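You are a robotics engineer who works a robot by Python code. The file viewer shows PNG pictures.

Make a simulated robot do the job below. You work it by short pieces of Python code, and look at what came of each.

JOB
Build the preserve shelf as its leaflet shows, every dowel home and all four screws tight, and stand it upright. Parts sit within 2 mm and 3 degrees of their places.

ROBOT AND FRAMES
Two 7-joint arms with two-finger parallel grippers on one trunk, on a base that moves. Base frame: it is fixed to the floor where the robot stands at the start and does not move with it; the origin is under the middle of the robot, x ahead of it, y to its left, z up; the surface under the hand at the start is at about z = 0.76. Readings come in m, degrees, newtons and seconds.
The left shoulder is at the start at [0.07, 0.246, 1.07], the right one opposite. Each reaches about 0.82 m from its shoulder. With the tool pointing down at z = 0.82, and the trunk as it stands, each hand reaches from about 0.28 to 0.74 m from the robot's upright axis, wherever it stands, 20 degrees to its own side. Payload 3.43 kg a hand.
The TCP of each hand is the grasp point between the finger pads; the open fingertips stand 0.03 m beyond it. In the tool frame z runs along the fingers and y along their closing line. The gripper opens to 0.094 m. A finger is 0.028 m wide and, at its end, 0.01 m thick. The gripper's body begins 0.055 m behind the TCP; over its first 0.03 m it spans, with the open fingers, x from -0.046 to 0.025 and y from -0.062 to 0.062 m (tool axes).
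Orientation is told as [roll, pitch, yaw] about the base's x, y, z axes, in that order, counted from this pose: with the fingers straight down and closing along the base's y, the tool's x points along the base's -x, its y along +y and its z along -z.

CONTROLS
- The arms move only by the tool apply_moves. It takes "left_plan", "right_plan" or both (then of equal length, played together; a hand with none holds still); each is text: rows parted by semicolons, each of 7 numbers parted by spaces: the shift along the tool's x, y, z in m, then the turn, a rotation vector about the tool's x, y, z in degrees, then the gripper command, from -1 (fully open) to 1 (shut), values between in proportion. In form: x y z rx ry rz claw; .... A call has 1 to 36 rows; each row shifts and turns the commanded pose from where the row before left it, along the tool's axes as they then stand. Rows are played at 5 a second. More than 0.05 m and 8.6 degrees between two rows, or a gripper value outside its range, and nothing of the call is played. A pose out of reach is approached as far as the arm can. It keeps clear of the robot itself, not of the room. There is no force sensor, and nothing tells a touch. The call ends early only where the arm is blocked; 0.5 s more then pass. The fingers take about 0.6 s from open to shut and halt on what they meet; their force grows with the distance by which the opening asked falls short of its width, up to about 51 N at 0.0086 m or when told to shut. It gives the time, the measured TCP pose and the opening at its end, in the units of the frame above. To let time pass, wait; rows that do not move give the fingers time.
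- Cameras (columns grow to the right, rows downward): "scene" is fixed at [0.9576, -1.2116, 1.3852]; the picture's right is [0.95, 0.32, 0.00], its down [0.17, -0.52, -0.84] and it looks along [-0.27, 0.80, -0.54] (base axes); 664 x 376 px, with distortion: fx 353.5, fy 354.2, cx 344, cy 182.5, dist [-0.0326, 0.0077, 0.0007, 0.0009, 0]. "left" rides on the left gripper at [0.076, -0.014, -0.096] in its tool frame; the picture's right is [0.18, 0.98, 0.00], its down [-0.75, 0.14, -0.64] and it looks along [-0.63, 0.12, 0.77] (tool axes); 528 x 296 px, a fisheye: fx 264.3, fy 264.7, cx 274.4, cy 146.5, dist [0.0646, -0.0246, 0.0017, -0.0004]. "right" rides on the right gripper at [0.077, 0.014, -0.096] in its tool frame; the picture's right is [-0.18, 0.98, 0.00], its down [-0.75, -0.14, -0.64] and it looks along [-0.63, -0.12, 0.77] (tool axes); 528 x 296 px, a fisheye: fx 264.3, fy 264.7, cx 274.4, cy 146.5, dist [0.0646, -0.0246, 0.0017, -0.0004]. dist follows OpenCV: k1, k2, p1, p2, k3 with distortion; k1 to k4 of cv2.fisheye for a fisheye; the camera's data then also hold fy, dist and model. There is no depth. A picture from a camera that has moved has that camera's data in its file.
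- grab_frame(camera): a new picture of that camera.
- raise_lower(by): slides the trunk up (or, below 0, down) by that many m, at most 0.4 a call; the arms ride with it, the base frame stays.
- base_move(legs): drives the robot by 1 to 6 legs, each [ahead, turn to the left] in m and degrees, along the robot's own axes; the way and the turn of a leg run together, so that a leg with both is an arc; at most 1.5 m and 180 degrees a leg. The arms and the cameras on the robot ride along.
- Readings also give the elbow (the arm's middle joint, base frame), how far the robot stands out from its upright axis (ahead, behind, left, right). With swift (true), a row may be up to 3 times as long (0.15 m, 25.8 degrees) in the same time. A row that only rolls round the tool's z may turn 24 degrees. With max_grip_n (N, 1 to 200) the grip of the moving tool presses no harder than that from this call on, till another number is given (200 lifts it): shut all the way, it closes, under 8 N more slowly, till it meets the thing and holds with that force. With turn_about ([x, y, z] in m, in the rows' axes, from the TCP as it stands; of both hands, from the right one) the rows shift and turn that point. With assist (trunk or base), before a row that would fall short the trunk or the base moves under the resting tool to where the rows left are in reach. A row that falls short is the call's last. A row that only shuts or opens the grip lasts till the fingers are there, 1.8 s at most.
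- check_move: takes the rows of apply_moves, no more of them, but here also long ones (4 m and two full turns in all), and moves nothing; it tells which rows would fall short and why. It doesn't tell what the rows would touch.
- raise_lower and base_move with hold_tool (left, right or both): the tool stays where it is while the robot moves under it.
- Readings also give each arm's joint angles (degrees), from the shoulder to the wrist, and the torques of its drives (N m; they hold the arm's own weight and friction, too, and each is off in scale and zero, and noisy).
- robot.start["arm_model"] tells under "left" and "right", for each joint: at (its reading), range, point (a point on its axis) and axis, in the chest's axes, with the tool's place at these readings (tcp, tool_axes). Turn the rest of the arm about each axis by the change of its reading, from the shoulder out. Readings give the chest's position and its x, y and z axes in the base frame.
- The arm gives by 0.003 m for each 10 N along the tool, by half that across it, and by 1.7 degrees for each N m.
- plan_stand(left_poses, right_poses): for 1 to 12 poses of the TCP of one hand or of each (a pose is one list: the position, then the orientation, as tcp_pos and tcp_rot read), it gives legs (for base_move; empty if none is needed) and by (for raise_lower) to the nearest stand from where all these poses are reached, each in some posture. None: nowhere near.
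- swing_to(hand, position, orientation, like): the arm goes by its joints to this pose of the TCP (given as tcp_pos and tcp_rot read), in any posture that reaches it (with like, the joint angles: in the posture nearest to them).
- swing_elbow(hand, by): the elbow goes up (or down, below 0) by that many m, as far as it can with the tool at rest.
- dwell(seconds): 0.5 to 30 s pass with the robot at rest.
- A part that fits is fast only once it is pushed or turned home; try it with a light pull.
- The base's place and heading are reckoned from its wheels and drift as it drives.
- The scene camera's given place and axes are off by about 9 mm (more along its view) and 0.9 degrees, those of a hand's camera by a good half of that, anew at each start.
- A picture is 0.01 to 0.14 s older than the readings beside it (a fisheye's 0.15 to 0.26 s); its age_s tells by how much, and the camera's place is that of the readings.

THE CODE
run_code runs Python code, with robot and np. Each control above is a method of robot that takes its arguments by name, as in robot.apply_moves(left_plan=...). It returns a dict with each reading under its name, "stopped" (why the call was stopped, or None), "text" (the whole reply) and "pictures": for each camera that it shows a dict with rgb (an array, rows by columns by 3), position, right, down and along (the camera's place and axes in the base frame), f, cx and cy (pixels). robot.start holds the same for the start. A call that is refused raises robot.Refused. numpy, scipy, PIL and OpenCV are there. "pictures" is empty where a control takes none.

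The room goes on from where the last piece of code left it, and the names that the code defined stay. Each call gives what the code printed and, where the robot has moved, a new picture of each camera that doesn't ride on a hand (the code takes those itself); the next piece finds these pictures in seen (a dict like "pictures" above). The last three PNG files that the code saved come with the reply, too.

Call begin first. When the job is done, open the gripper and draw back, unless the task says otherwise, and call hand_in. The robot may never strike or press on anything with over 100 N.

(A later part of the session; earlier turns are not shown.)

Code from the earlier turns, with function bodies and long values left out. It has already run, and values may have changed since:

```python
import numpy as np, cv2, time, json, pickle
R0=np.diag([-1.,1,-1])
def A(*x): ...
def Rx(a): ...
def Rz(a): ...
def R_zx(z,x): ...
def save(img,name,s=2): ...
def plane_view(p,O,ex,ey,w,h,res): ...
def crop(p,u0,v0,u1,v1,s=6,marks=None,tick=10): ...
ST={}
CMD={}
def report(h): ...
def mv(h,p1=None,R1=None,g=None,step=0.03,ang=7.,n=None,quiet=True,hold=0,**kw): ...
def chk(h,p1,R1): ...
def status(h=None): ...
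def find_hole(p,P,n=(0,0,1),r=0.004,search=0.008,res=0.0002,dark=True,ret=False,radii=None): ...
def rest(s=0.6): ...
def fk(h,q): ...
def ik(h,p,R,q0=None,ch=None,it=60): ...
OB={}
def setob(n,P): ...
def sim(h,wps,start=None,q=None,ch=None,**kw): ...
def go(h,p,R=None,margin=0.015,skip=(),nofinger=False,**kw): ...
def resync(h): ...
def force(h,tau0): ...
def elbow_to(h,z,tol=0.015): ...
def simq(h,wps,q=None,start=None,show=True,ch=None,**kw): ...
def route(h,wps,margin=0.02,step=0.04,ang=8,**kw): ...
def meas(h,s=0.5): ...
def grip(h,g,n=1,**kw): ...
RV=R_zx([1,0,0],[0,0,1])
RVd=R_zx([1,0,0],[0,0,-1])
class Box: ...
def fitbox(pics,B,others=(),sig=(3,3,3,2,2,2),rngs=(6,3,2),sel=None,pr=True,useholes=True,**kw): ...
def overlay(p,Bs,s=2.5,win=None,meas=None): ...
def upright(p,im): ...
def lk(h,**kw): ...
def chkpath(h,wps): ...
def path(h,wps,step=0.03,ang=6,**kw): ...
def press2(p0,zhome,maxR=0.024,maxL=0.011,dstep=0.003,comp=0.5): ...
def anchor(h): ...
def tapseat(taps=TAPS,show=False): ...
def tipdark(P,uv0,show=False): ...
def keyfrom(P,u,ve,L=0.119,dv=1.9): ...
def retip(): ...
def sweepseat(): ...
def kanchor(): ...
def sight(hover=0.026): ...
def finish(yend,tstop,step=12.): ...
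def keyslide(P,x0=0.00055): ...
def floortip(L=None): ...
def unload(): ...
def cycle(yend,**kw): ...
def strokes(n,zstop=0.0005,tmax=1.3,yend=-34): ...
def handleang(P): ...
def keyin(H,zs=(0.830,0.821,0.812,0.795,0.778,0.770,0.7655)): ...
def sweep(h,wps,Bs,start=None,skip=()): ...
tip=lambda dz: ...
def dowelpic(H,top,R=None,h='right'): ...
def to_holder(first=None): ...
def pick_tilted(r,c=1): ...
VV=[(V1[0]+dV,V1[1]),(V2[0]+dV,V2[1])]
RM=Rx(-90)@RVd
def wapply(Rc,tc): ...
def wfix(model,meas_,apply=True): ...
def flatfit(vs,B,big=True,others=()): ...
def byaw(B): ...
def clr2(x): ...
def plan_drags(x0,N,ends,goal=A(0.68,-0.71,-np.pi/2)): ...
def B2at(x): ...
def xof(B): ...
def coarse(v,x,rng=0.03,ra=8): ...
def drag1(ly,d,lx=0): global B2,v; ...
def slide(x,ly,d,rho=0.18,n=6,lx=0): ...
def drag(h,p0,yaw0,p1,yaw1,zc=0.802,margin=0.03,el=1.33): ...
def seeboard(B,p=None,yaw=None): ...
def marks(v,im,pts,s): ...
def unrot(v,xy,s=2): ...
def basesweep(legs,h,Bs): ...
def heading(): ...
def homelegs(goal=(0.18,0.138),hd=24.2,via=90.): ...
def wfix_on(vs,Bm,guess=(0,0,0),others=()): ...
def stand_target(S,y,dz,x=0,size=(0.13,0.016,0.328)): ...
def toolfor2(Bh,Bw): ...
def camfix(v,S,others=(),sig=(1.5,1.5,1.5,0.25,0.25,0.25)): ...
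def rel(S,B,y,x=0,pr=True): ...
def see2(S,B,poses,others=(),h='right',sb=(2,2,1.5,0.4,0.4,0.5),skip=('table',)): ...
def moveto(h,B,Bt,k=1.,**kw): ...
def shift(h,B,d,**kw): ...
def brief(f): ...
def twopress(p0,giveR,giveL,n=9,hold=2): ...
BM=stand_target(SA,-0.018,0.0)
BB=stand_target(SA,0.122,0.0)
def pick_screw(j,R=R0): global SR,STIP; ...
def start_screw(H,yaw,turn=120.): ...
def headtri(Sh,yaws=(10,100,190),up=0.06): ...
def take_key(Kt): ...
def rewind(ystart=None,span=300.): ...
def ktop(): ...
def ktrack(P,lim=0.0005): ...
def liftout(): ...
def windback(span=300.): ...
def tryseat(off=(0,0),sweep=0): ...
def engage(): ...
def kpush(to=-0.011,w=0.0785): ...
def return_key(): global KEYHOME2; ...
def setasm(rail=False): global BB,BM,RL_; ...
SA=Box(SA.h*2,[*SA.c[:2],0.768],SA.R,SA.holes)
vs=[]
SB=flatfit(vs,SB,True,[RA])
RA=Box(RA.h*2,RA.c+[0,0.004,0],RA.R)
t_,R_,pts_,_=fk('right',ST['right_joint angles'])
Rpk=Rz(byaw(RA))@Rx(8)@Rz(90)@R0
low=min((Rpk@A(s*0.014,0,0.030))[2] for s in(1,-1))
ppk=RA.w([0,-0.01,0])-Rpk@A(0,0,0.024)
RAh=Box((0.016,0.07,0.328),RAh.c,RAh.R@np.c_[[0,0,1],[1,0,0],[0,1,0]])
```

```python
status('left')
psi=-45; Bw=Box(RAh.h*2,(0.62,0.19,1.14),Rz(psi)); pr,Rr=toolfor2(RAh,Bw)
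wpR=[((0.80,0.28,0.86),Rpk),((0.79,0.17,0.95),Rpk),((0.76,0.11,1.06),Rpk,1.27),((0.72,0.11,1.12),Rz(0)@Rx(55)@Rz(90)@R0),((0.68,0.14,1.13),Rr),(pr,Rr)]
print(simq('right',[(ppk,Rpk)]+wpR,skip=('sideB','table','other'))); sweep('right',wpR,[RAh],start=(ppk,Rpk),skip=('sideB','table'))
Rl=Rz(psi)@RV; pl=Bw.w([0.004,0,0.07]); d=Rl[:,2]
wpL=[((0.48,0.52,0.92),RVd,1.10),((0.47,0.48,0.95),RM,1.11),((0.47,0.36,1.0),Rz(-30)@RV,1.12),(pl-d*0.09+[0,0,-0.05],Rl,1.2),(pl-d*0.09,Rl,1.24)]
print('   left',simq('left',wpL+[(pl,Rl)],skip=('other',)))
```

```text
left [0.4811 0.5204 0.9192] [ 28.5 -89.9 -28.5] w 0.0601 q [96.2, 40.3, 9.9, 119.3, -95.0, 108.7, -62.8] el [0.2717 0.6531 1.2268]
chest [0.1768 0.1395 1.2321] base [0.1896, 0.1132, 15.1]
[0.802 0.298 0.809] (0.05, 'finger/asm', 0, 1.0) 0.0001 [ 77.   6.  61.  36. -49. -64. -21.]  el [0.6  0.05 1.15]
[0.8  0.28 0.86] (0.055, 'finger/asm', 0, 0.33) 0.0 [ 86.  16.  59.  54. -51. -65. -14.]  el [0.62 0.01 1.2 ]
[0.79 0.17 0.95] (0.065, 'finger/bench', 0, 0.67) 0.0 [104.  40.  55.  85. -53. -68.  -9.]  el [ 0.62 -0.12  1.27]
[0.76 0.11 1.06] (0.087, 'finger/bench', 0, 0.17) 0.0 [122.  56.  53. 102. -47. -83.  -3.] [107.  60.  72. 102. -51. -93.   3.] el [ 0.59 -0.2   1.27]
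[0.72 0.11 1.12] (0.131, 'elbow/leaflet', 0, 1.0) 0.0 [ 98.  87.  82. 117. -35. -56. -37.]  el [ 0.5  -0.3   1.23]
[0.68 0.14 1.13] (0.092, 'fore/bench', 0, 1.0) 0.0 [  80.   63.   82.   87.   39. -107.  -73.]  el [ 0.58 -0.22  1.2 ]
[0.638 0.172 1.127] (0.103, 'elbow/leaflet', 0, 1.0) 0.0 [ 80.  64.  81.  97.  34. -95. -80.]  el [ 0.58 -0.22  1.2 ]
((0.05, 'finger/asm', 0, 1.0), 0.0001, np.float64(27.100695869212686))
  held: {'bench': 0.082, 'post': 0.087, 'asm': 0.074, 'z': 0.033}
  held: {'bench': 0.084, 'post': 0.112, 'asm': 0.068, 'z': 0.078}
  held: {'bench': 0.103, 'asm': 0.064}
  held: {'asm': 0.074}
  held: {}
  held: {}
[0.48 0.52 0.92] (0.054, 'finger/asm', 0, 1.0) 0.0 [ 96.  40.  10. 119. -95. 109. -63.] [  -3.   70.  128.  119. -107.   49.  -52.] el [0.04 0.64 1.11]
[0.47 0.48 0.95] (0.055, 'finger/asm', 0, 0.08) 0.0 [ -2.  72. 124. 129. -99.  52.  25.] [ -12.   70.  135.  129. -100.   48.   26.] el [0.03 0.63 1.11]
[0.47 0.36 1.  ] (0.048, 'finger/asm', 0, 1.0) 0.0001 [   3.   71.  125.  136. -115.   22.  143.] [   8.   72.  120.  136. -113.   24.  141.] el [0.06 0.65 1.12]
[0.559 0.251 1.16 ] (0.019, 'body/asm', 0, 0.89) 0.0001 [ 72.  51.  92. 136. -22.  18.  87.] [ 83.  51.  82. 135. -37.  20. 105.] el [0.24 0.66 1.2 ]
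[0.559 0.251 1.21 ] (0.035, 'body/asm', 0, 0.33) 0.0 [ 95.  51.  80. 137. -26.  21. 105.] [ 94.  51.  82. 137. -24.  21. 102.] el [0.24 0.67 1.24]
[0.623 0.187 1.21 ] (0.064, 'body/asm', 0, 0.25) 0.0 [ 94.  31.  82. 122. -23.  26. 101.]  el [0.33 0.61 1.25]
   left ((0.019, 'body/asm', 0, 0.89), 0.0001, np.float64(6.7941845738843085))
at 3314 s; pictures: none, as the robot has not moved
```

```python
go('right',ppk+[0,0,0.06],Rpk,skip=('sideB',)); anchor('right'); P=lk('right')
RA2=flatfit([P],RA,False,[SB]); save(upright(P,overlay(P,[RA2,SB],2)),'a.png',1)
dx=(RA2.c-RA.c)[0]; assert abs(dx)<0.004; ppk=ppk+[dx,0,0]; RA=Box(RA.h*2,RA.c+[dx,0,0],RA.R)
go('right',ppk+[0,0,0.006],skip=('sideB','table'),step=0.012); mv('right',ppk,step=0.003); t,_=meas('right'); print((t-ppk)*1e3)
print('w',grip('right',1,3)); mv('right',ppk+[0,0,0.02],step=0.004); P=lk('right'); print(ST['right_width'])
Bw_=RAh.tf(*P['tool']); save(upright(P,overlay(P,[Bw_,SB],2)),'b.png',1)
```

```text
Box c=[801.2 297.6 784. ] mm R=[-0.   -0.   -0.38] n 98
[ 0.3619 -0.8642  1.1307]
w 0.0697
0.0697
at 3322 s; pictures: scene, a.png, b.png
```

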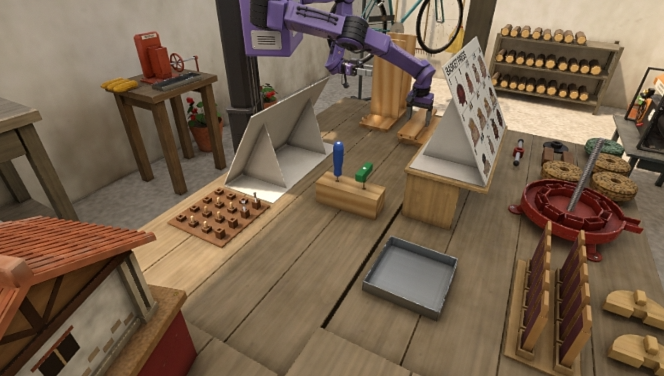

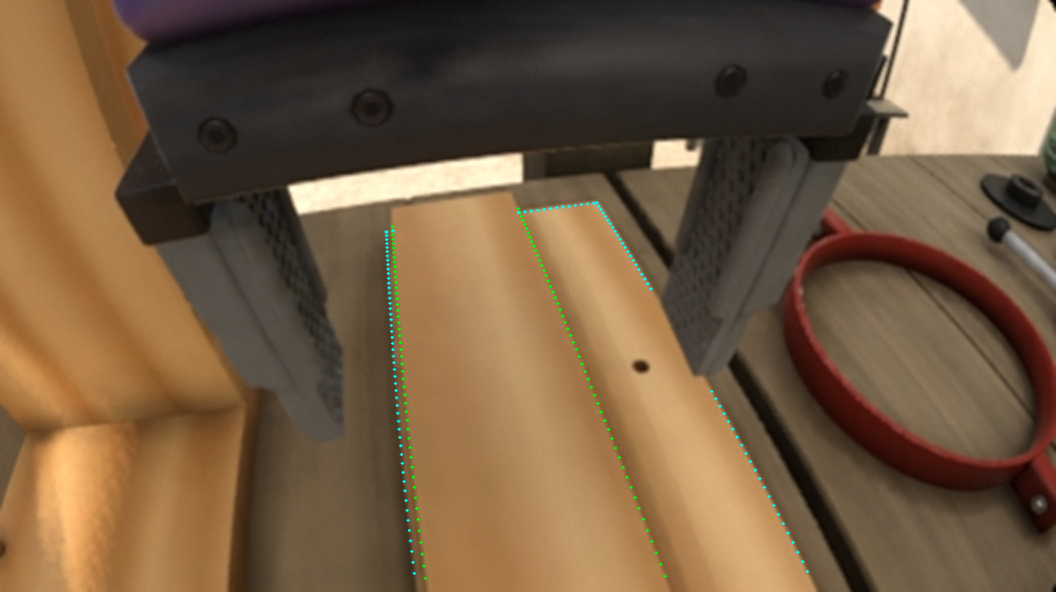

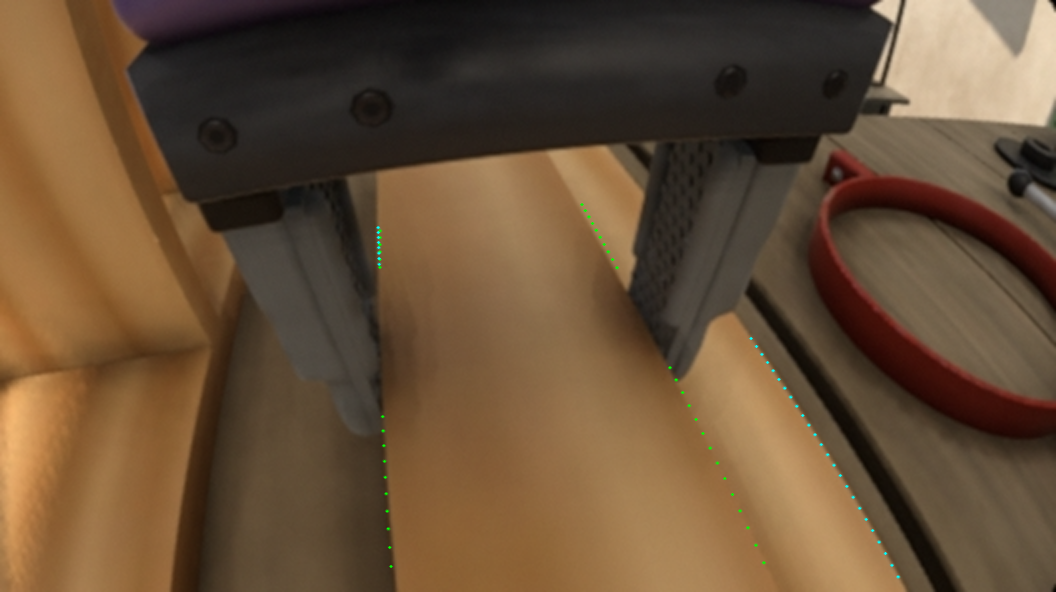

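```python
print(chkpath('right',wpR)); path('right',wpR[:3],step=0.015,ang=4); elbow_to('right',1.27); path('right',wpR[3:],step=0.015,ang=4); anchor('right'); print(ST['right_width']); status('right')
Bw=RAh.tf(*CMD['right']); setob('held',Bw.pts())
wpL=[((0.48,0.52,0.92),RVd,1.16),((0.47,0.46,0.95),RM),((0.48,0.30,0.98),Rz(-25)@RV,1.14),((0.515,0.25,1.06),Rl,1.17),(pl-d*0.10+[0.01,-0.01,-0.02],Rl,1.22)]
print('   left',simq('left',wpL))
```

```text
every row is in reach
0.0696
right [0.6382 0.1704 1.1271] [179.6 -81.9 -44.9] w 0.0696 q [79.8, 64.0, 81.6, 97.4, 33.4, -94.5, -80.5] el [ 0.5796 -0.2205  1.2027]
chest [0.179  0.14   1.2321] base [0.1896, 0.1132, 15.1]
[0.48 0.52 0.92] (0.054, 'finger/asm', 0, 1.0) 0.0 [ 96.  40.  10. 119. -95. 109. -63.] [  57.   73.   62.  119. -101.   68.  -57.] el [0.11 0.67 1.16]
[0.47 0.46 0.95] (0.055, 'finger/asm', 0, 0.08) 0.0001 [ 57.  71.  60. 130. -96.  73.  18.]  el [0.12 0.67 1.15]
[0.48 0.3  0.98] (0.043, 'finger/asm', 0, 0.83) 0.0 [ 59.  55.  61. 134. -89.  57. 104.] [ 66.  53.  54. 134. -89.  63. 104.] el [0.21 0.66 1.14]
[0.515 0.25  1.06 ] (0.052, 'body/asm', 0, 1.0) 0.0 [ 85.  49.  58. 135. -78.  38. 124.] [ 75.  52.  67. 135. -76.  31. 121.] el [0.23 0.66 1.17]
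[0.562 0.248 1.19 ] (0.026, 'body/asm', 0, 0.67) 0.0 [101.  48.  71. 137. -42.  25. 119.] [ 87.  50.  84. 137. -26.  21.  99.] el [0.25 0.66 1.22]
   left ((0.026, 'body/asm', 0, 0.67), 0.0001, np.float64(7.443157798079966))
at 3336 s; pictures: scene
```

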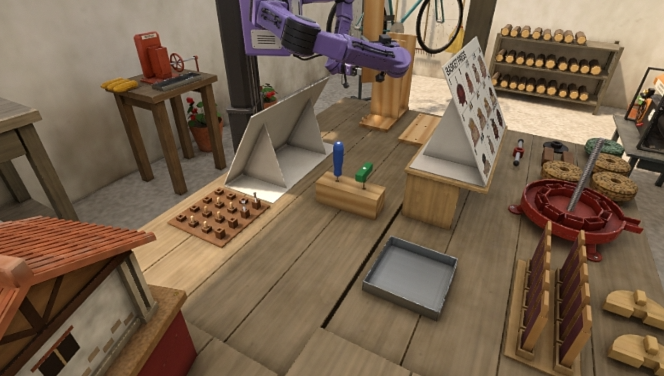

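```python
grip('left',-1,1)
wpL=[((0.48,0.52,0.92),RVd,1.17),((0.47,0.46,0.95),RM),((0.475,0.30,0.98),Rz(-25)@RV,1.16),((0.51,0.245,1.06),Rz(-38)@RV,1.19),((0.53,0.24,1.16),Rz(-40)@RV,1.24),(pl-d*0.09,Rl,1.26)]
print(simq('left',wpL)); route('left',wpL,step=0.025,ang=6,margin=0.018); anchor('left'); status('left')
v=lk('left'); Bf=fitbox([v],Bw,sig=(3,3,8,2,2,2),useholes=False); print(Bf,Bw)
save(upright(v,overlay(v,[Bf],2)),'a.png',1)
```

```text
[0.48 0.52 0.92] (0.058, 'cam/table', 0, 1.0) 0.0 [ 96.  40.  10. 119. -95. 109. -63.] [  69.   70.   48.  119. -100.   74.  -58.] el [0.13 0.68 1.17]
[0.47 0.46 0.95] (0.058, 'finger/asm', 0, 0.5) 0.0001 [ 70.  67.  46. 130. -96.  80.  17.]  el [0.14 0.68 1.17]
[0.475 0.3   0.98 ] (0.039, 'finger/asm', 0, 0.92) 0.0 [ 70.  51.  49. 134. -90.  66. 103.] [ 77.  47.  43. 134. -90.  72. 103.] el [0.25 0.66 1.16]
[0.51  0.245 1.06 ] (0.041, 'finger/asm', 0, 0.2) 0.0 [ 93.  41.  49. 138. -72.  57. 111.] [ 83.  46.  57. 138. -70.  49. 108.] el [0.26 0.66 1.19]
[0.53 0.24 1.16] (0.048, 'finger/asm', 0, 0.6) 0.0025 [104.  45.  61. 143. -48.  43. 112.]  el [0.27 0.65 1.28]
[0.559 0.251 1.21 ] (0.051, 'finger/held', 0, 1.0) 0.0 [110.  48.  67. 138. -43.  26. 125.] [ 99.  51.  77. 138. -31.  22. 111.] el [0.24 0.66 1.26]
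((0.039, 'finger/asm', 0, 0.92), 0.0025, np.float64(1.0))
left [0.5588 0.2517 1.2104] [  79.8   89.9 -145.1] w 0.094 q [101.4, 50.4, 75.1, 137.5, -33.4, 22.3, 114.1] el [0.241  0.6634 1.2638]
chest [0.1782 0.1386 1.2319] base [0.1896, 0.1132, 15.1]
fit dx [ 0.49  0.14  0.02  0.57 -0.41  0.03] sd [0.48 0.65 8.   0.22 0.18 1.94] n 76 holes 0 med 0.12
Box c=[ 620.5  190.1 1140. ] mm R=[  0.69   0.11 -44.97] Box c=[ 620.  190. 1140.] mm R=[  0.   0. -45.]
at 3353 s; pictures: scene, a.png
```

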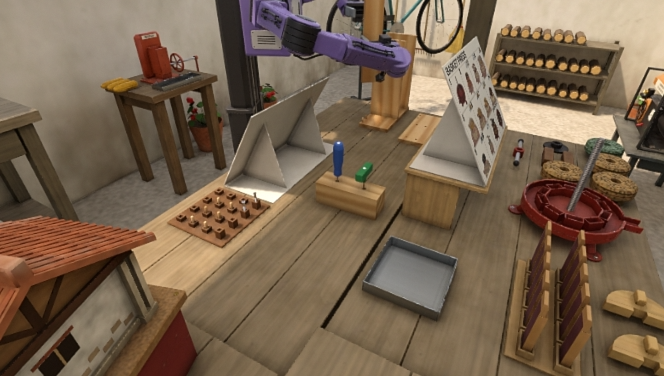

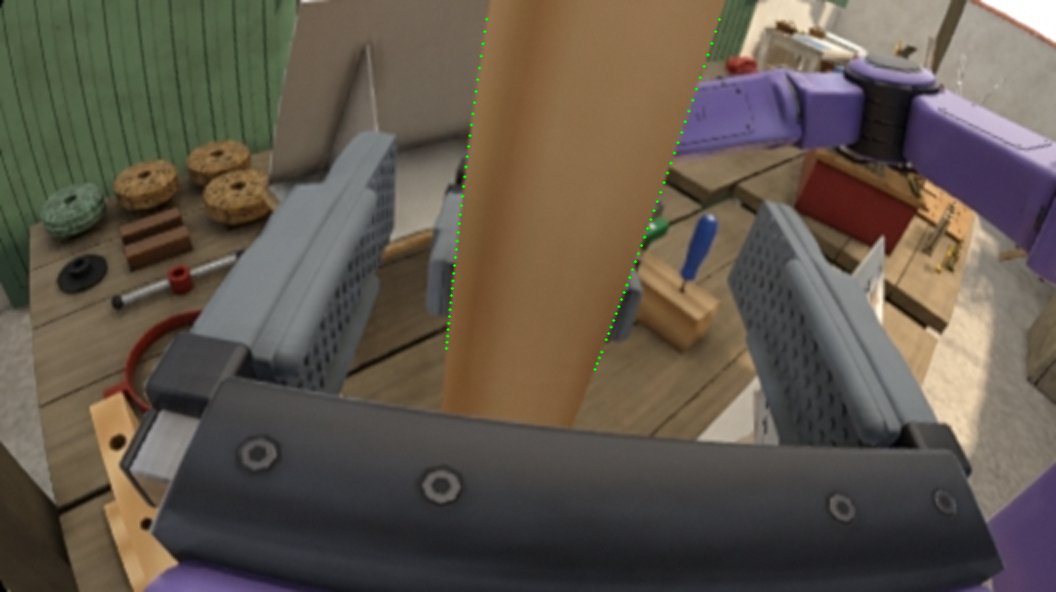

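```python
Bw=Box(Bw.h*2,[*Bf.c[:2],Bw.c[2]],Bf.R); Rl=Bw.R@RV; pl=Bw.w([0.010,0,0.07])
print(chk('left',pl,Rl)); mv('left',pl,Rl,step=0.012); rest(0.5); report('left')
wl=grip('left',1,3); print('left w',wl); assert 0.068<wl<0.076
t,_=meas('left'); RLh=Bw.inv((t+pl)/2,Rl); print(RLh)
grip('right',-1,3); tr,Rr_=CMD['right']; mv('right',tr-Rr_[:,2]*0.06,step=0.012); print(ST['left_width'])
v=lk('right'); Bf=fitbox([v],Bw,sig=(3,3,10,2,2,2),rngs=(10,5,2),useholes=False); print(Bf)
save(upright(v,overlay(v,[Bf],2)),'a.png',1)
v2=lk('left'); save(upright(v2,overlay(v2,[RLh.tf(*v2['tool'])],2)),'b.png',1)
```

```text
every row is in reach
left at [0.6269 0.1824 1.2091] [-106.6   89.6   28.4] err mm [-0.1  0.1 -0.9] deg [-0.4  0.1 -0.1] w 0.094
left w 0.0744
Box c=[-69.7   0.2  -9.8] mm R=[180. -90.   0.]
0.0744
fit dx [-1.52  0.55 -0.19 -0.01 -0.01  0.17] sd [ 0.43  0.54 10.    0.18  0.12  1.99] n 81 holes 0 med 0.09
Box c=[ 619.   190.7 1139.8] mm R=[  0.69   0.1  -44.8 ]
at 3361 s; pictures: scene, a.png, b.png
```

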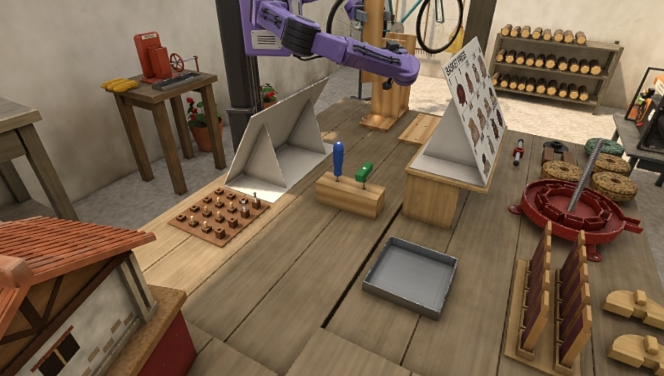

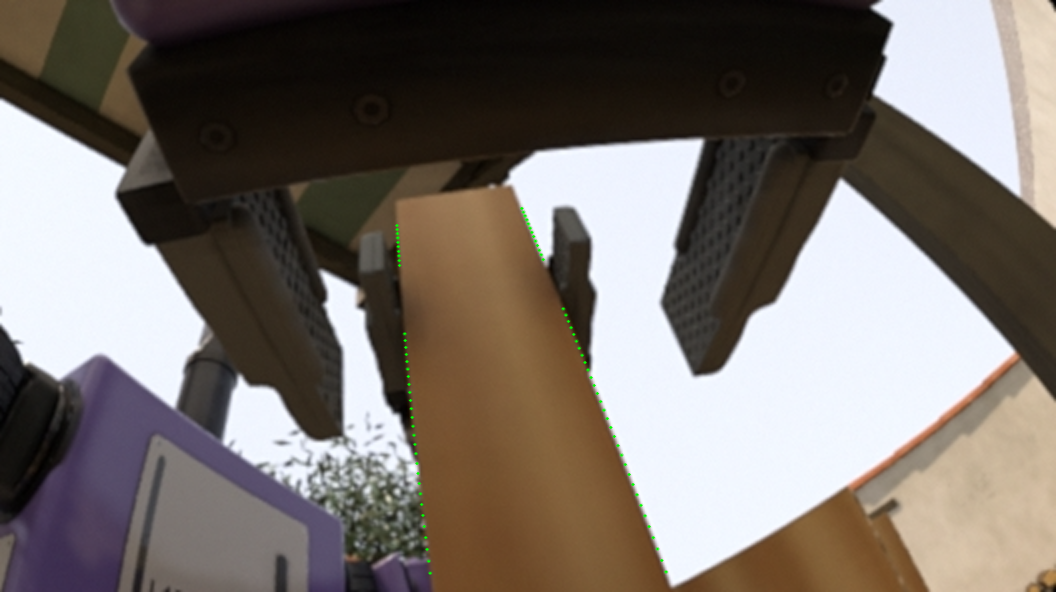

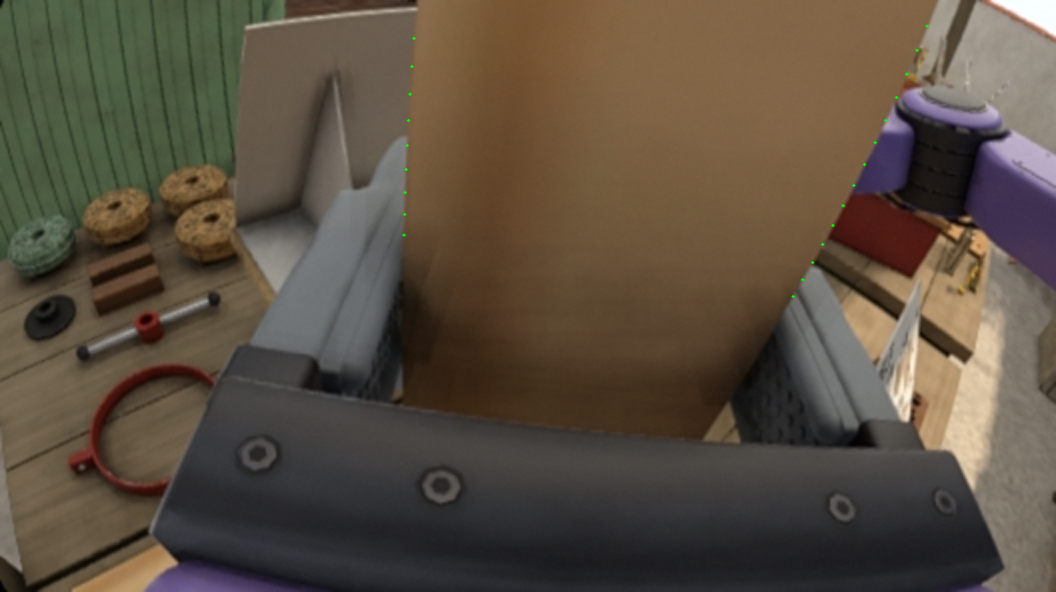

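```python
RVW=[(A(0.60,0.165,0.91),Rx(30)@Rz(100)@R0),(A(0.685,0.185,0.925),VV[1][1])]
wp=[((0.72,0.09,1.12),Rz(20)@Rx(50)@Rz(90)@R0),((0.75,0.10,1.0),Rx(15)@Rz(115)@R0,1.24),(RVW[1][0]+[0.03,-0.03,0.02],RVW[1][1])]
print(simq('right',wp)); route('right',wp,step=0.025,ang=6); status('right')
OB.pop('held',None); RSZ=(0.016,0.07,0.328)
tgt=lambda dz: stand_target(SA,-0.110,dz,x=-0.057,size=RSZ)
t1,R1=toolfor2(RLh,tgt(0.05)); print(t1)
wpL=[((0.615,0.22,1.17),Rz(-25)@RV),((0.60,0.255,1.10),Rz(-8)@RV),(t1,R1)]
print(simq('left',wpL)); sweep('left',wpL,[RLh]); print(chkpath('left',wpL))
```

```text
[0.72 0.09 1.12] (0.054, 'finger/held', 0, 0.14) 0.0 [103.  80.  78. 105. -19. -80. -48.]  el [ 0.53 -0.28  1.24]
[0.75 0.1  1.  ] (0.089, 'finger/held', 0, 0.2) 0.0 [101.  66.  69. 106. -59. -77. -32.] [ 96.  66.  75. 106. -60. -79. -31.] el [ 0.58 -0.23  1.24]
[0.715 0.155 0.945] (0.073, 'finger/held', 0, 1.0) 0.0 [ 83.  55.  79.  89. -34. -80. -66.]  el [ 0.6  -0.18  1.2 ]
((0.054, 'finger/held', 0, 0.14), 0, np.float64(37.98146327964453))
right [0.7151 0.155  0.9458] [  0.  -35.2 135. ] w 0.0937 q [87.9, 54.5, 72.3, 89.4, -31.3, -78.0, -68.0] el [ 0.6073 -0.1778  1.2125]
chest [0.1772 0.1395 1.2273] base [0.1896, 0.1132, 15.1]
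[0.5808 0.273  1.0597]
[0.615 0.22  1.17 ] (0.048, 'body/asm', 0, 1.0) 0.0 [103.  27.  69. 130. -32.  63.  97.]  el [0.34 0.6  1.28]
[0.6   0.255 1.1  ] (0.036, 'body/asm', 0, 1.0) 0.0 [ 95.  22.  61. 130. -47.  94.  86.]  el [0.36 0.58 1.24]
[0.581 0.273 1.06 ] (0.04, 'body/asm', 0, 0.5) 0.0 [ 91.  18.  57. 129. -58. 111.  79.]  el [0.37 0.57 1.21]
((0.036, 'body/asm', 0, 1.0), 0, np.float64(13.988093070813676))
  held: {'asm': 0.098}
  held: {'table': 0.106, 'asm': 0.065, 'z': 0.106}
  held: {'table': 0.066, 'asm': 0.049, 'z': 0.066}
every row is in reach
at 3367 s; pictures: scene
```

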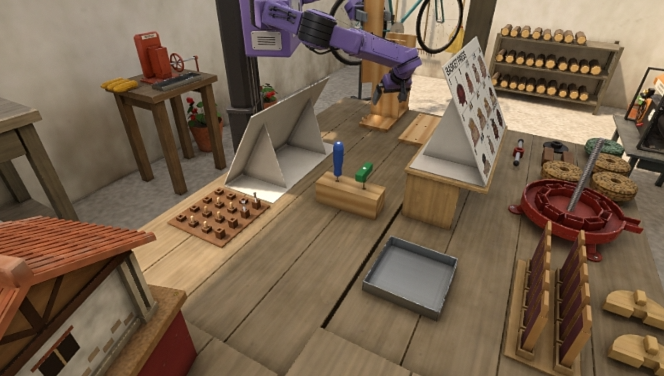

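```python
path('left',wpL,step=0.015,ang=3); anchor('left'); status('left')
B=RLh.tf(*CMD['left']); setob('held',B.pts())
print(simq('right',[RVW[1],RVW[0]],skip=('table',)))
vs=[]
for p,R in(RVW[1],RVW[0]): go('right',p,R,skip=('table',)); vs.append(camfix(lk('right'),SA,[BB,BM,B]))
print([v['dcam'] for v in vs])
for dz in(-0.008,0,0.008):
    Bf=fitbox(vs,Box(B.h*2,B.c+[0,0,dz],B.R),[SA,BB,BM],sig=(2,2,5,0.4,0.6,0.6),useholes=False); rel(SA,Bf,-0.110,x=-0.057)
    if dz==0: B1_=Bf
save(upright(vs[0],overlay(vs[0],[SA,B1_,BM],2)),'a.png',1); save(upright(vs[1],overlay(vs[1],[SA,B1_,BM],2)),'b.png',1); status('right')
```

```text
left [0.581  0.2732 1.0589] [-76.4  89.9 103.9] w 0.0744 q [89.3, 19.0, 57.4, 129.0, -58.3, 111.2, 78.2] el [0.3704 0.5742 1.2069]
chest [0.1772 0.1395 1.2273] base [0.1896, 0.1132, 15.1]
[0.685 0.185 0.925] (0.088, 'finger/held', 0, 1.0) 0.0 [ 86.  51.  71.  93. -36. -71. -66.]  el [ 0.61 -0.16  1.21]
[0.6   0.165 0.91 ] (0.038, 'fore/leaflet', 0, 1.0) 0.0001 [ 95.  66.  55. 129. -98. -41.   2.]  el [ 0.58 -0.23  1.22]
((0.038, 'fore/leaflet', 0, 1.0), 0.0001, np.float64(15.223769304292887))
[array([ 0.9,  0.5, -0.6]), array([0.7, 0.5, 0.5])]
fit dx [-1.29  0.24  7.38  0.39 -0.08  0.58] sd [0.38 0.45 0.21 0.24 0.19 0.14] n 145 holes 0 med 0.09
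end rel mm [-1.06  1.36 49.39] deg [ 0.39 -0.08  0.58]
fit dx [-1.29  0.24 -0.61  0.39 -0.08  0.58] sd [0.38 0.45 0.21 0.24 0.19 0.14] n 145 holes 0 med 0.09
end rel mm [-1.05  1.36 49.39] deg [ 0.39 -0.08  0.58]
fit dx [-1.29  0.24 -8.61  0.39 -0.08  0.58] sd [0.38 0.45 0.21 0.24 0.19 0.14] n 145 holes 0 med 0.09
end rel mm [-1.05  1.36 49.4 ] deg [ 0.39 -0.08  0.58]
right [0.5995 0.1648 0.9088] [ -5.4 -29.9 101.4] w 0.0937 q [93.0, 66.5, 57.1, 128.9, -98.0, -41.8, 0.9] el [ 0.5741 -0.2333  1.2212]
chest [0.1772 0.1403 1.2264] base [0.1896, 0.1132, 15.1]
at 3375 s; pictures: scene, a.png, b.png
```

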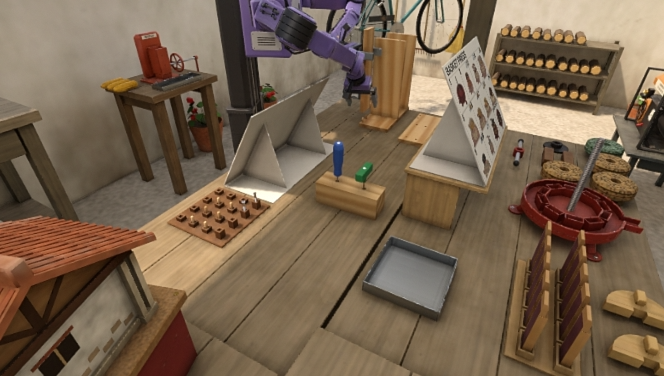

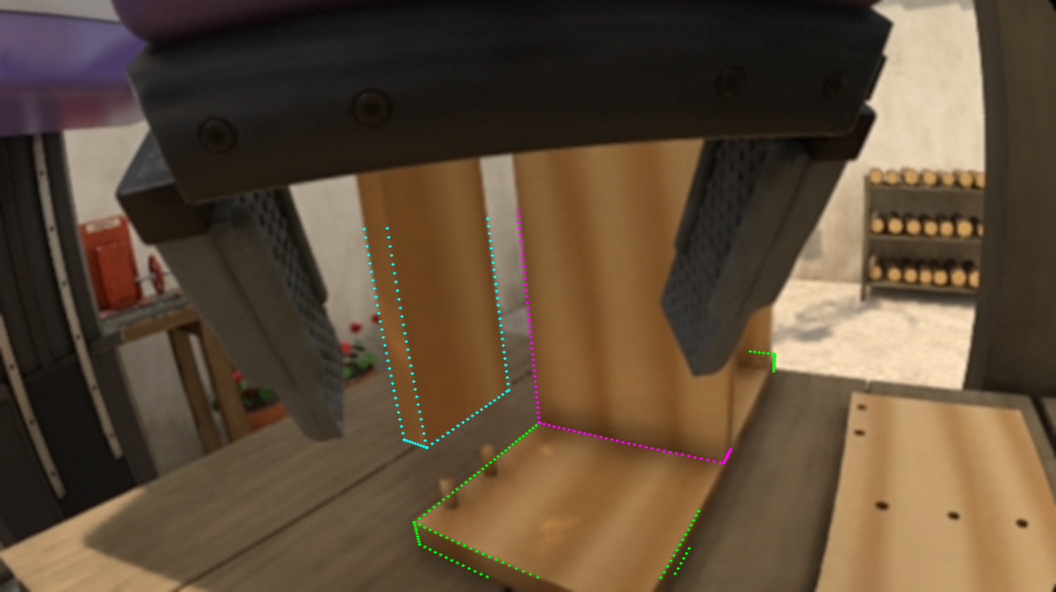

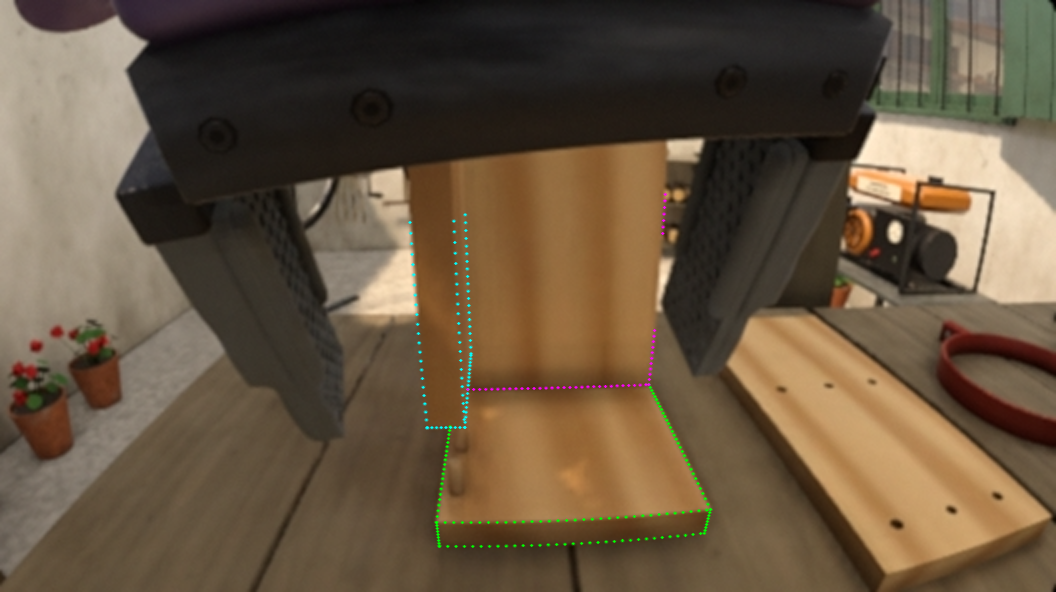

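```python
B=moveto('left',B1_,tgt(0.0235),step=0.005,ang=0.6); setob('held',B.pts())
def refine(B,S,y,x,views,others,dz=21.,tol=0.55,n=4,h='left'):
    for k in range(n):
        o=views if np.linalg.norm(CMD['right'][0]-views[0][0])<1e-3 else views[::-1]
        B,vs=see2(S,B,o,others,sb=(1.5,1.5,1,0.25,0.3,0.3)); e,a=rel(S,B,y,x=x)
        if np.hypot(e[0],e[1])<tol and e[2]<dz+2.6: break
        if k<n-1: B=shift(h,B,-S.R@A(e[0]*0.85,e[1]*0.85,e[2]-dz)*1e-3,step=0.002)
    return B,vs,e,a
B,vs,e,a=refine(B,SA,-0.110,-0.057,RVW,[BB,BM]); status('right')
save(upright(vs[0],overlay(vs[0],[SA,B,BM],4,win=(180,0,400,150))),'a.png',1); save(upright(vs[1],overlay(vs[1],[SA,B,BM],4,win=(180,0,400,150))),'b.png',1)
```

```text
cam shifts [array([0.4, 0.6, 0.5]), array([ 0.1,  0.5, -0.5])]
fit dx [ 0.3  -0.75  0.57 -0.15  0.06 -0.14] sd [0.25 0.29 0.23 0.16 0.13 0.13] n 176 holes 0 med 0.11
end rel mm [ 0.12 -1.2  24.07] deg [-0.15  0.06 -0.14]
cam shifts [array([ 0. ,  0.9, -0.6]), array([0.7, 0.8, 0.5])]
fit dx [-0.14  0.38 -0.4   0.    0.06 -0.19] sd [0.21 0.23 0.21 0.13 0.11 0.12] n 181 holes 0 med 0.08
end rel mm [-0.31  0.21 20.6 ] deg [-0.15  0.12 -0.33]
right [0.6006 0.1656 0.9099] [ -5.9 -29.3 101.7] w 0.0937 q [96.5, 64.6, 52.5, 128.5, -100.0, -39.6, 2.6] el [ 0.5797 -0.2272  1.2322]
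chest [0.1776 0.1402 1.2326] base [0.1896, 0.1132, 15.1]
at 3384 s; pictures: scene, a.png, b.png
```

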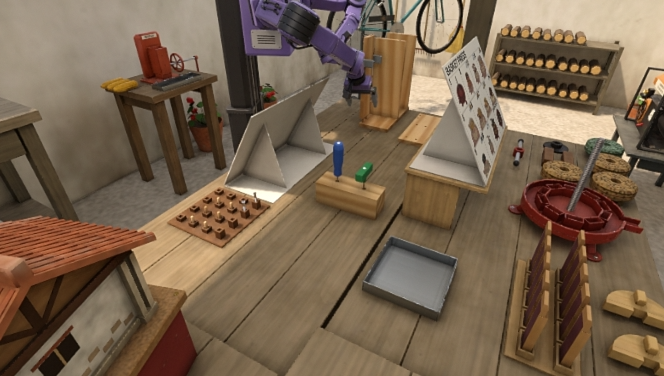

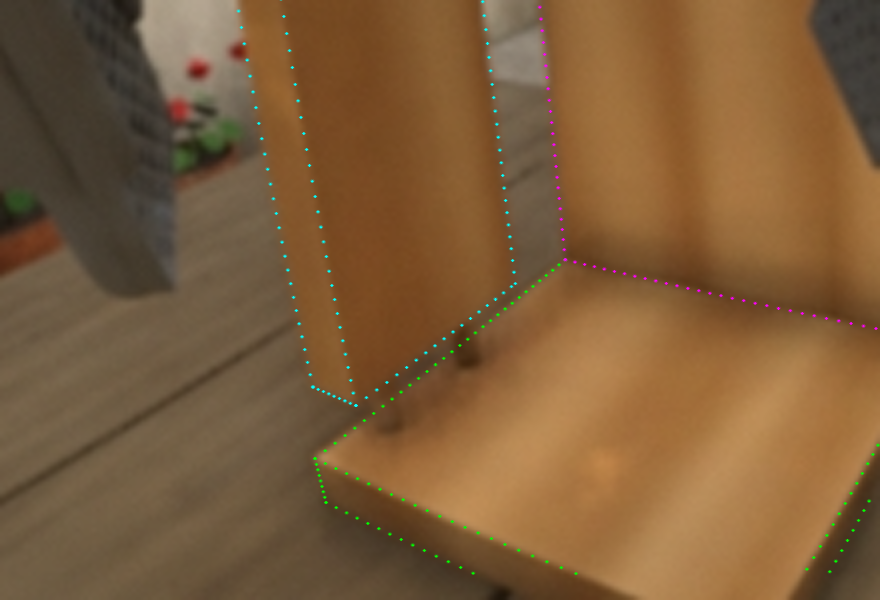

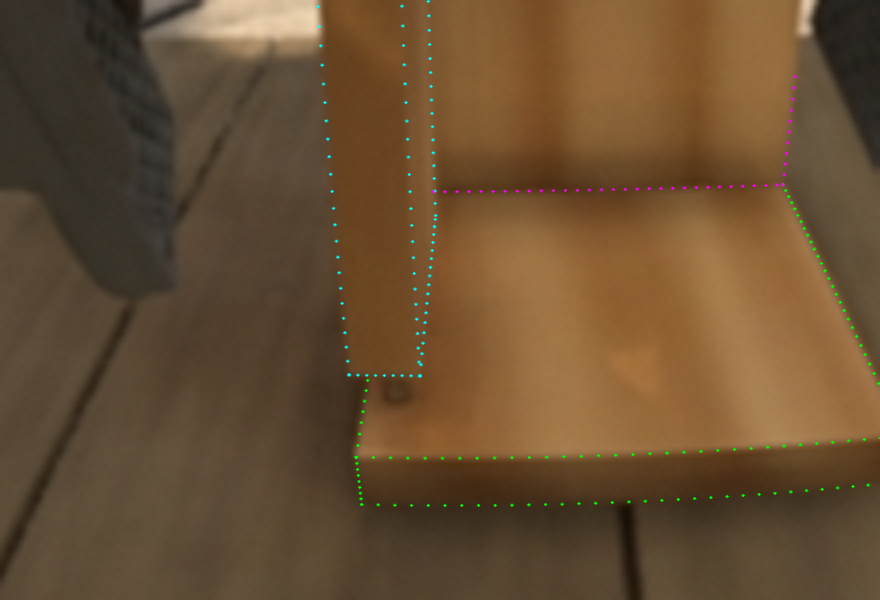

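```python
pL=CMD['left'][0].copy(); zc=e[2]*1e-3; t0,_=meas('left'); tau=A(ST['left_joint torques'])
for dd in(0.004,0.008,0.012):
    mv('left',pL-[0,0,dd],step=0.0012); t,R=meas('left'); print('cmd gap %.1f real gap %.1f'%((zc-dd)*1e3,(zc+t[2]-t0[2])*1e3),np.round((t-CMD['left'][0])[:2]*1e3,1),np.round(force('left',tau),1))
    if t[2]-CMD['left'][0][2]>0.0045: break
g=Box(B.h*2,B.c+[0,0,t[2]-t0[2]],B.R); B,vs=see2(SA,g,[RVW[0],RVW[1]],[BB,BM],sb=(1,1,2,0.3,0.5,0.3)); rel(SA,B,-0.110,x=-0.057)
save(upright(vs[1],overlay(vs[1],[SA,B,BM],4,win=(180,0,400,150))),'a.png',1)
setob('held',B.pts()); Tp=B.w([0,0,0.164]); print(Tp); grip('right',1,1)
for y in(60,90,120):
    R=Rz(y)@R0; print(y,simq('right',[((0.69,0.15,1.03),Rz(110)@R0,1.27),((0.65,0.17,1.19),R,1.35),(Tp+[0,0,0.06],R,1.37),(Tp+[0,0,0.04],R)],show=False),sim('right',[(Tp+[0,0,0.016],R)],skip=('held','asm'),start=(Tp+[0,0,0.036],R),q=A(120,25,70,95,-25,-103,40)))
```

```text
cmd gap 16.6 real gap 17.2 [ 0.1 -0.7] [1.  0.4 1.2]
cmd gap 12.6 real gap 16.3 [-0.5 -0.1] [-1.6  1.6  8.8]
left at [0.582  0.2727 1.0242] [113.3  89.8 -67. ] err mm [-0.1 -1.4  5.5] deg [ 0.2 -0.2  0.1] w 0.0744
cmd gap 8.6 real gap 14.6 [ 0.4 -0.2] [-0.3  1.7 16.5]
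cam shifts [array([0.8, 1. , 1.8]), array([ 0.4,  0.4, -0.7])]
fit dx [-0.81 -0.63 -0.41  0.03 -0.4   0.5 ] sd [0.25 0.26 0.24 0.15 0.13 0.13] n 187 holes 0 med 0.11
end rel mm [ 0.02 -0.33 14.2 ] deg [-0.12 -0.27  0.16]
[0.5695 0.273  1.1182]
60 ((0.01, 'finger/held', 0, 1.0), 0, np.float64(33.09695158445959)) ((0.054, 'finger/other cam', 0, 1.0), 0.0, array([128.,  25.,  67., 110., -32., -90.,  64.]))
90 ((0.01, 'finger/held', 0, 1.0), 0, np.float64(33.09695158445959)) ((0.055, 'finger/other cam', 0, 1.0), 0.0, array([122.,  27.,  73., 109., -34., -96.,  39.]))
120 ((0.01, 'finger/held', 0, 1.0), 0, np.float64(33.09695158445959)) ((0.053, 'finger/other cam', 0, 1.0), 0.0001, array([ 115.,   29.,   80.,  110.,  -36., -103.,   14.]))
at 3394 s; pictures: scene, a.png
```

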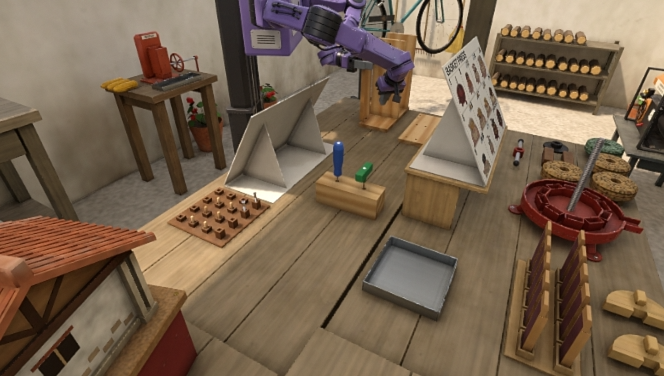

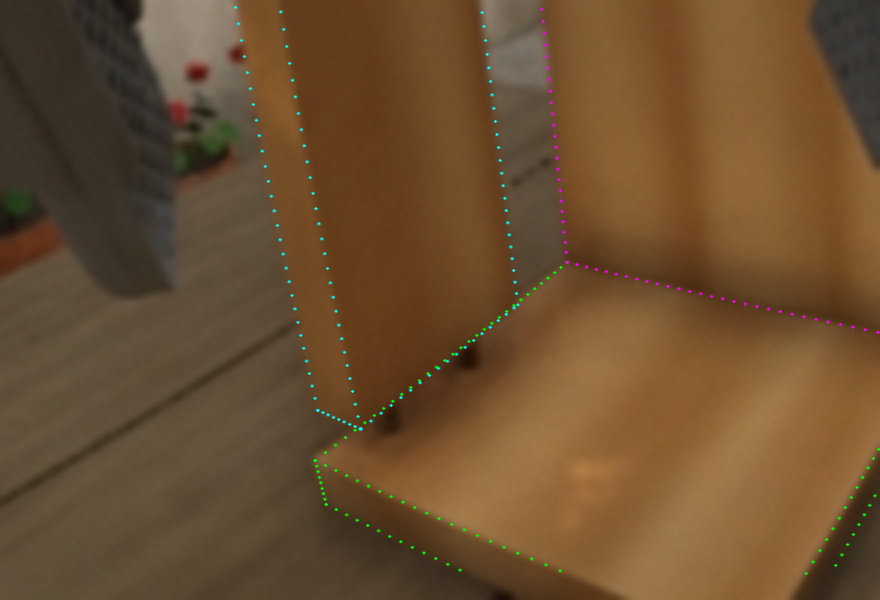

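```python
R=Rz(90)@R0
route('right',[((0.69,0.15,1.03),Rz(110)@R0,1.27),((0.65,0.17,1.19),R,1.35),(Tp+[0,0,0.06],R,1.37)]); anchor('right')
mv('left',CMD['left'][0]+[0,0,0.004],step=0.002)
go('right',Tp+[0.035,0.0,0.06]); v=lk('right'); Tn=tgt(0.0142).w([0,0,0.164]); Q=[]
for y in(0.018,-0.018):
    o=find_hole(v,Tn+[0,y,0],search=0.006); print(o and (np.round((o['P']-Tn)*1e3,1),round(o['r']*1e3,1),round(o['s'],2)))
for x in(0.04,-0.04):
    Hh=BM.w([x,0,0.164]); o=find_hole(v,Hh,search=0.006); print('mid',o and (np.round((o['P']-Hh)*1e3,1),round(o['r']*1e3,1),round(o['s'],2)))
save(upright(v,overlay(v,[B,BM],2)),'a.png',1); print(Tn); report('left')
```

```text
(array([ 0.6, 18. ,  0. ]), np.float64(3.7), 1.2)
(array([  0.4, -17.4,   0. ]), np.float64(3.7), 1.23)
mid (array([-0.8,  0.4,  0. ]), np.float64(4.6), 0.38)
mid (array([0.4, 0.4, 0. ]), np.float64(3.4), 0.77)
[0.571  0.2727 1.1182]
left at [0.5816 0.2741 1.0224] [ 88.   89.7 -92.5] err mm [-0.5 -0.  -0.3] deg [ 0.1 -0.1 -0.1] w 0.0744
at 3404 s; pictures: scene, a.png
```

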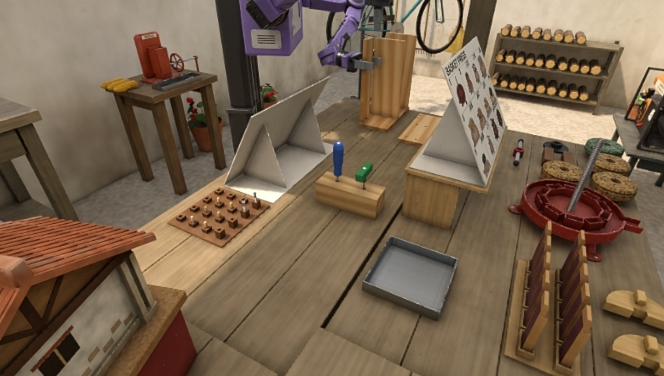

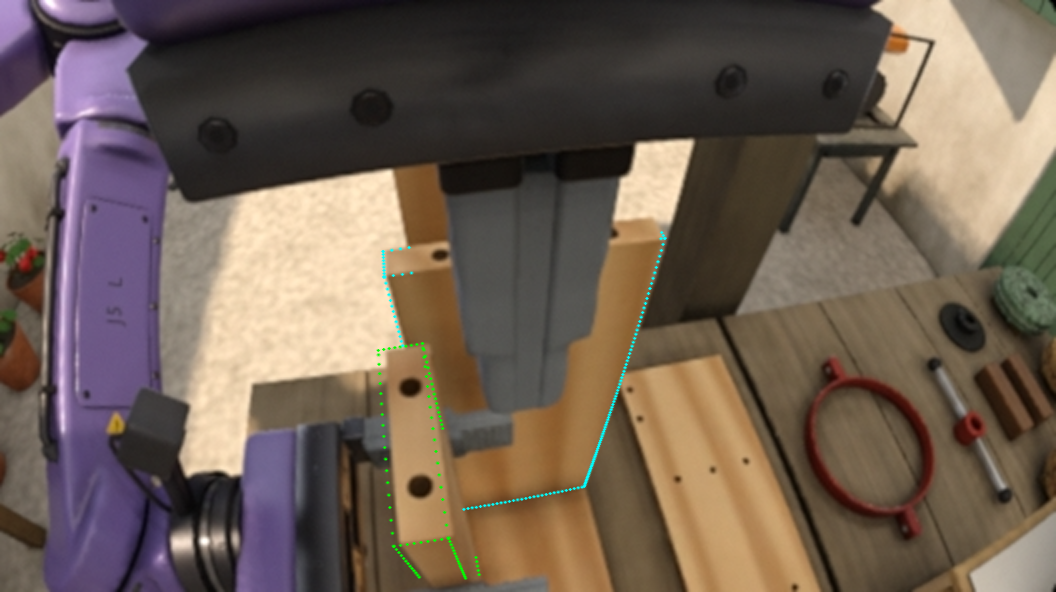

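```python
go('right',A(0.572,0.273,1.165),margin=0.005)
r=press2(A(0.572,0.273,1.1485),1.134,maxR=0.0225,maxL=0.013); print(r); status()
```

```text
STOPPED stopped in row 1 (right hand): the arm was blocked; the commanded pose is now the measured one
['12.0/0mm/2+9N', '10.5/2mm/9+15N', '9.7/4mm/11+20N', '7.8/5mm/11+25N', '8.0/8mm/17+29N', '5.5/9mm/20+31N', '4.3/11mm/25+33N', '3.5/13mm/28+32N', '3.2/16mm/32+33N', '2.3/18mm/38+29N', '-0.0/18mm/43+30N', '-1.7/20mm/45+32N']
None
left [0.5835 0.2733 1.0096] [  54.7   89.8 -125.6] w 0.0744 q [83.9, 16.4, 52.3, 122.0, -63.9, 110.2, 83.4] el [0.3708 0.5592 1.1842]
right [0.5784 0.2729 1.133 ] [ 0.3  0.1 90.3] w 0.0002 q [123.2, 26.4, 70.9, 107.7, -33.5, -94.9, 36.0] el [ 0.5977 -0.0545  1.3719]
chest [0.1765 0.1392 1.2317] base [0.1896, 0.1132, 15.1]
at 3415 s; pictures: scene
```

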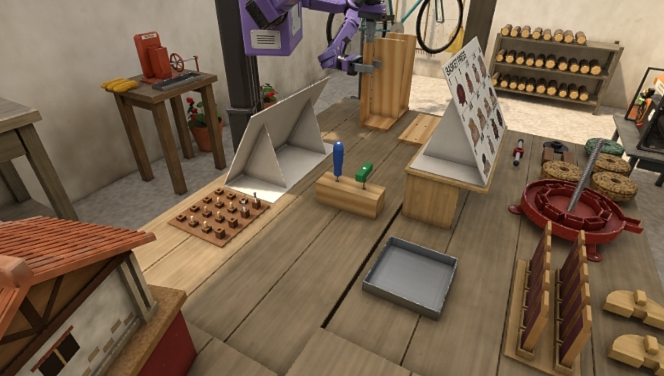

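```python
mv('right',CMD['right'][0]+[0,0,0.035],step=0.008); resync('right'); report('left'); print(ST['left_joint torques'])
tl,Rl_=meas('left'); CMD['left']=(tl,Rl_); anchor('left'); grip('left',-1,3)
OB.pop('held',None); setasm(True)
go('right',A(0.605,0.275,1.175),Rz(90)@R0); v=lk('right')
for Hh in [RL_.w([0,0.018,0.164]),RL_.w([0,-0.018,0.164]),BM.w([-0.04,0,0.164])]:
    o=find_hole(v,Hh,search=0.006); print(o and (np.round((o['P']-Hh)*1e3,1),round(o['r']*1e3,1),round(o['s'],2)))
save(upright(v,overlay(v,[RL_,BM],2)),'a.png',1)
route('right',[((0.65,0.17,1.19),Rz(90)@R0,1.35),((0.69,0.15,1.03),Rz(110)@R0,1.25)])
B,vs=see2(SA,RL_,[RVW[1],RVW[0]],[BB,BM],sb=(1,1,1,0.3,0.5,0.3)); rel(SA,B,-0.110,x=-0.057)
save(np.vstack([np.ascontiguousarray(crop(v_,220,0,400,80,6,tick=0)[::-1,::-1]) for v_ in vs]),'b.png',1)
```

```text
left at [0.5854 0.2746 1.0102] [ 93.6  89.8 -86.3] err mm [1.8 1.3 0.6] deg [-0.  -0.1  0.4] w 0.0744
[11.63, 2.21, 6.54, 1.55, 0.48, 0.46, 0.04]
(array([2.6, 1.7, 0. ]), np.float64(3.7), 1.27)
(array([2.5, 1.9, 0. ]), np.float64(3.8), 1.16)
(array([2.5, 1.1, 0. ]), np.float64(3.5), 0.46)
cam shifts [array([1.2, 2.9, 0.6]), array([3.1, 2.1, 0.6])]
fit dx [-0.36  0.83 -0.08 -0.35 -0.05 -0.04] sd [0.48 0.39 0.23 0.19 0.21 0.2 ] n 147 holes 0 med 0.10
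end rel mm [-0.21 -0.17 -0.08] deg [-0.35 -0.05 -0.04]
at 3431 s; pictures: scene, a.png, b.png
```

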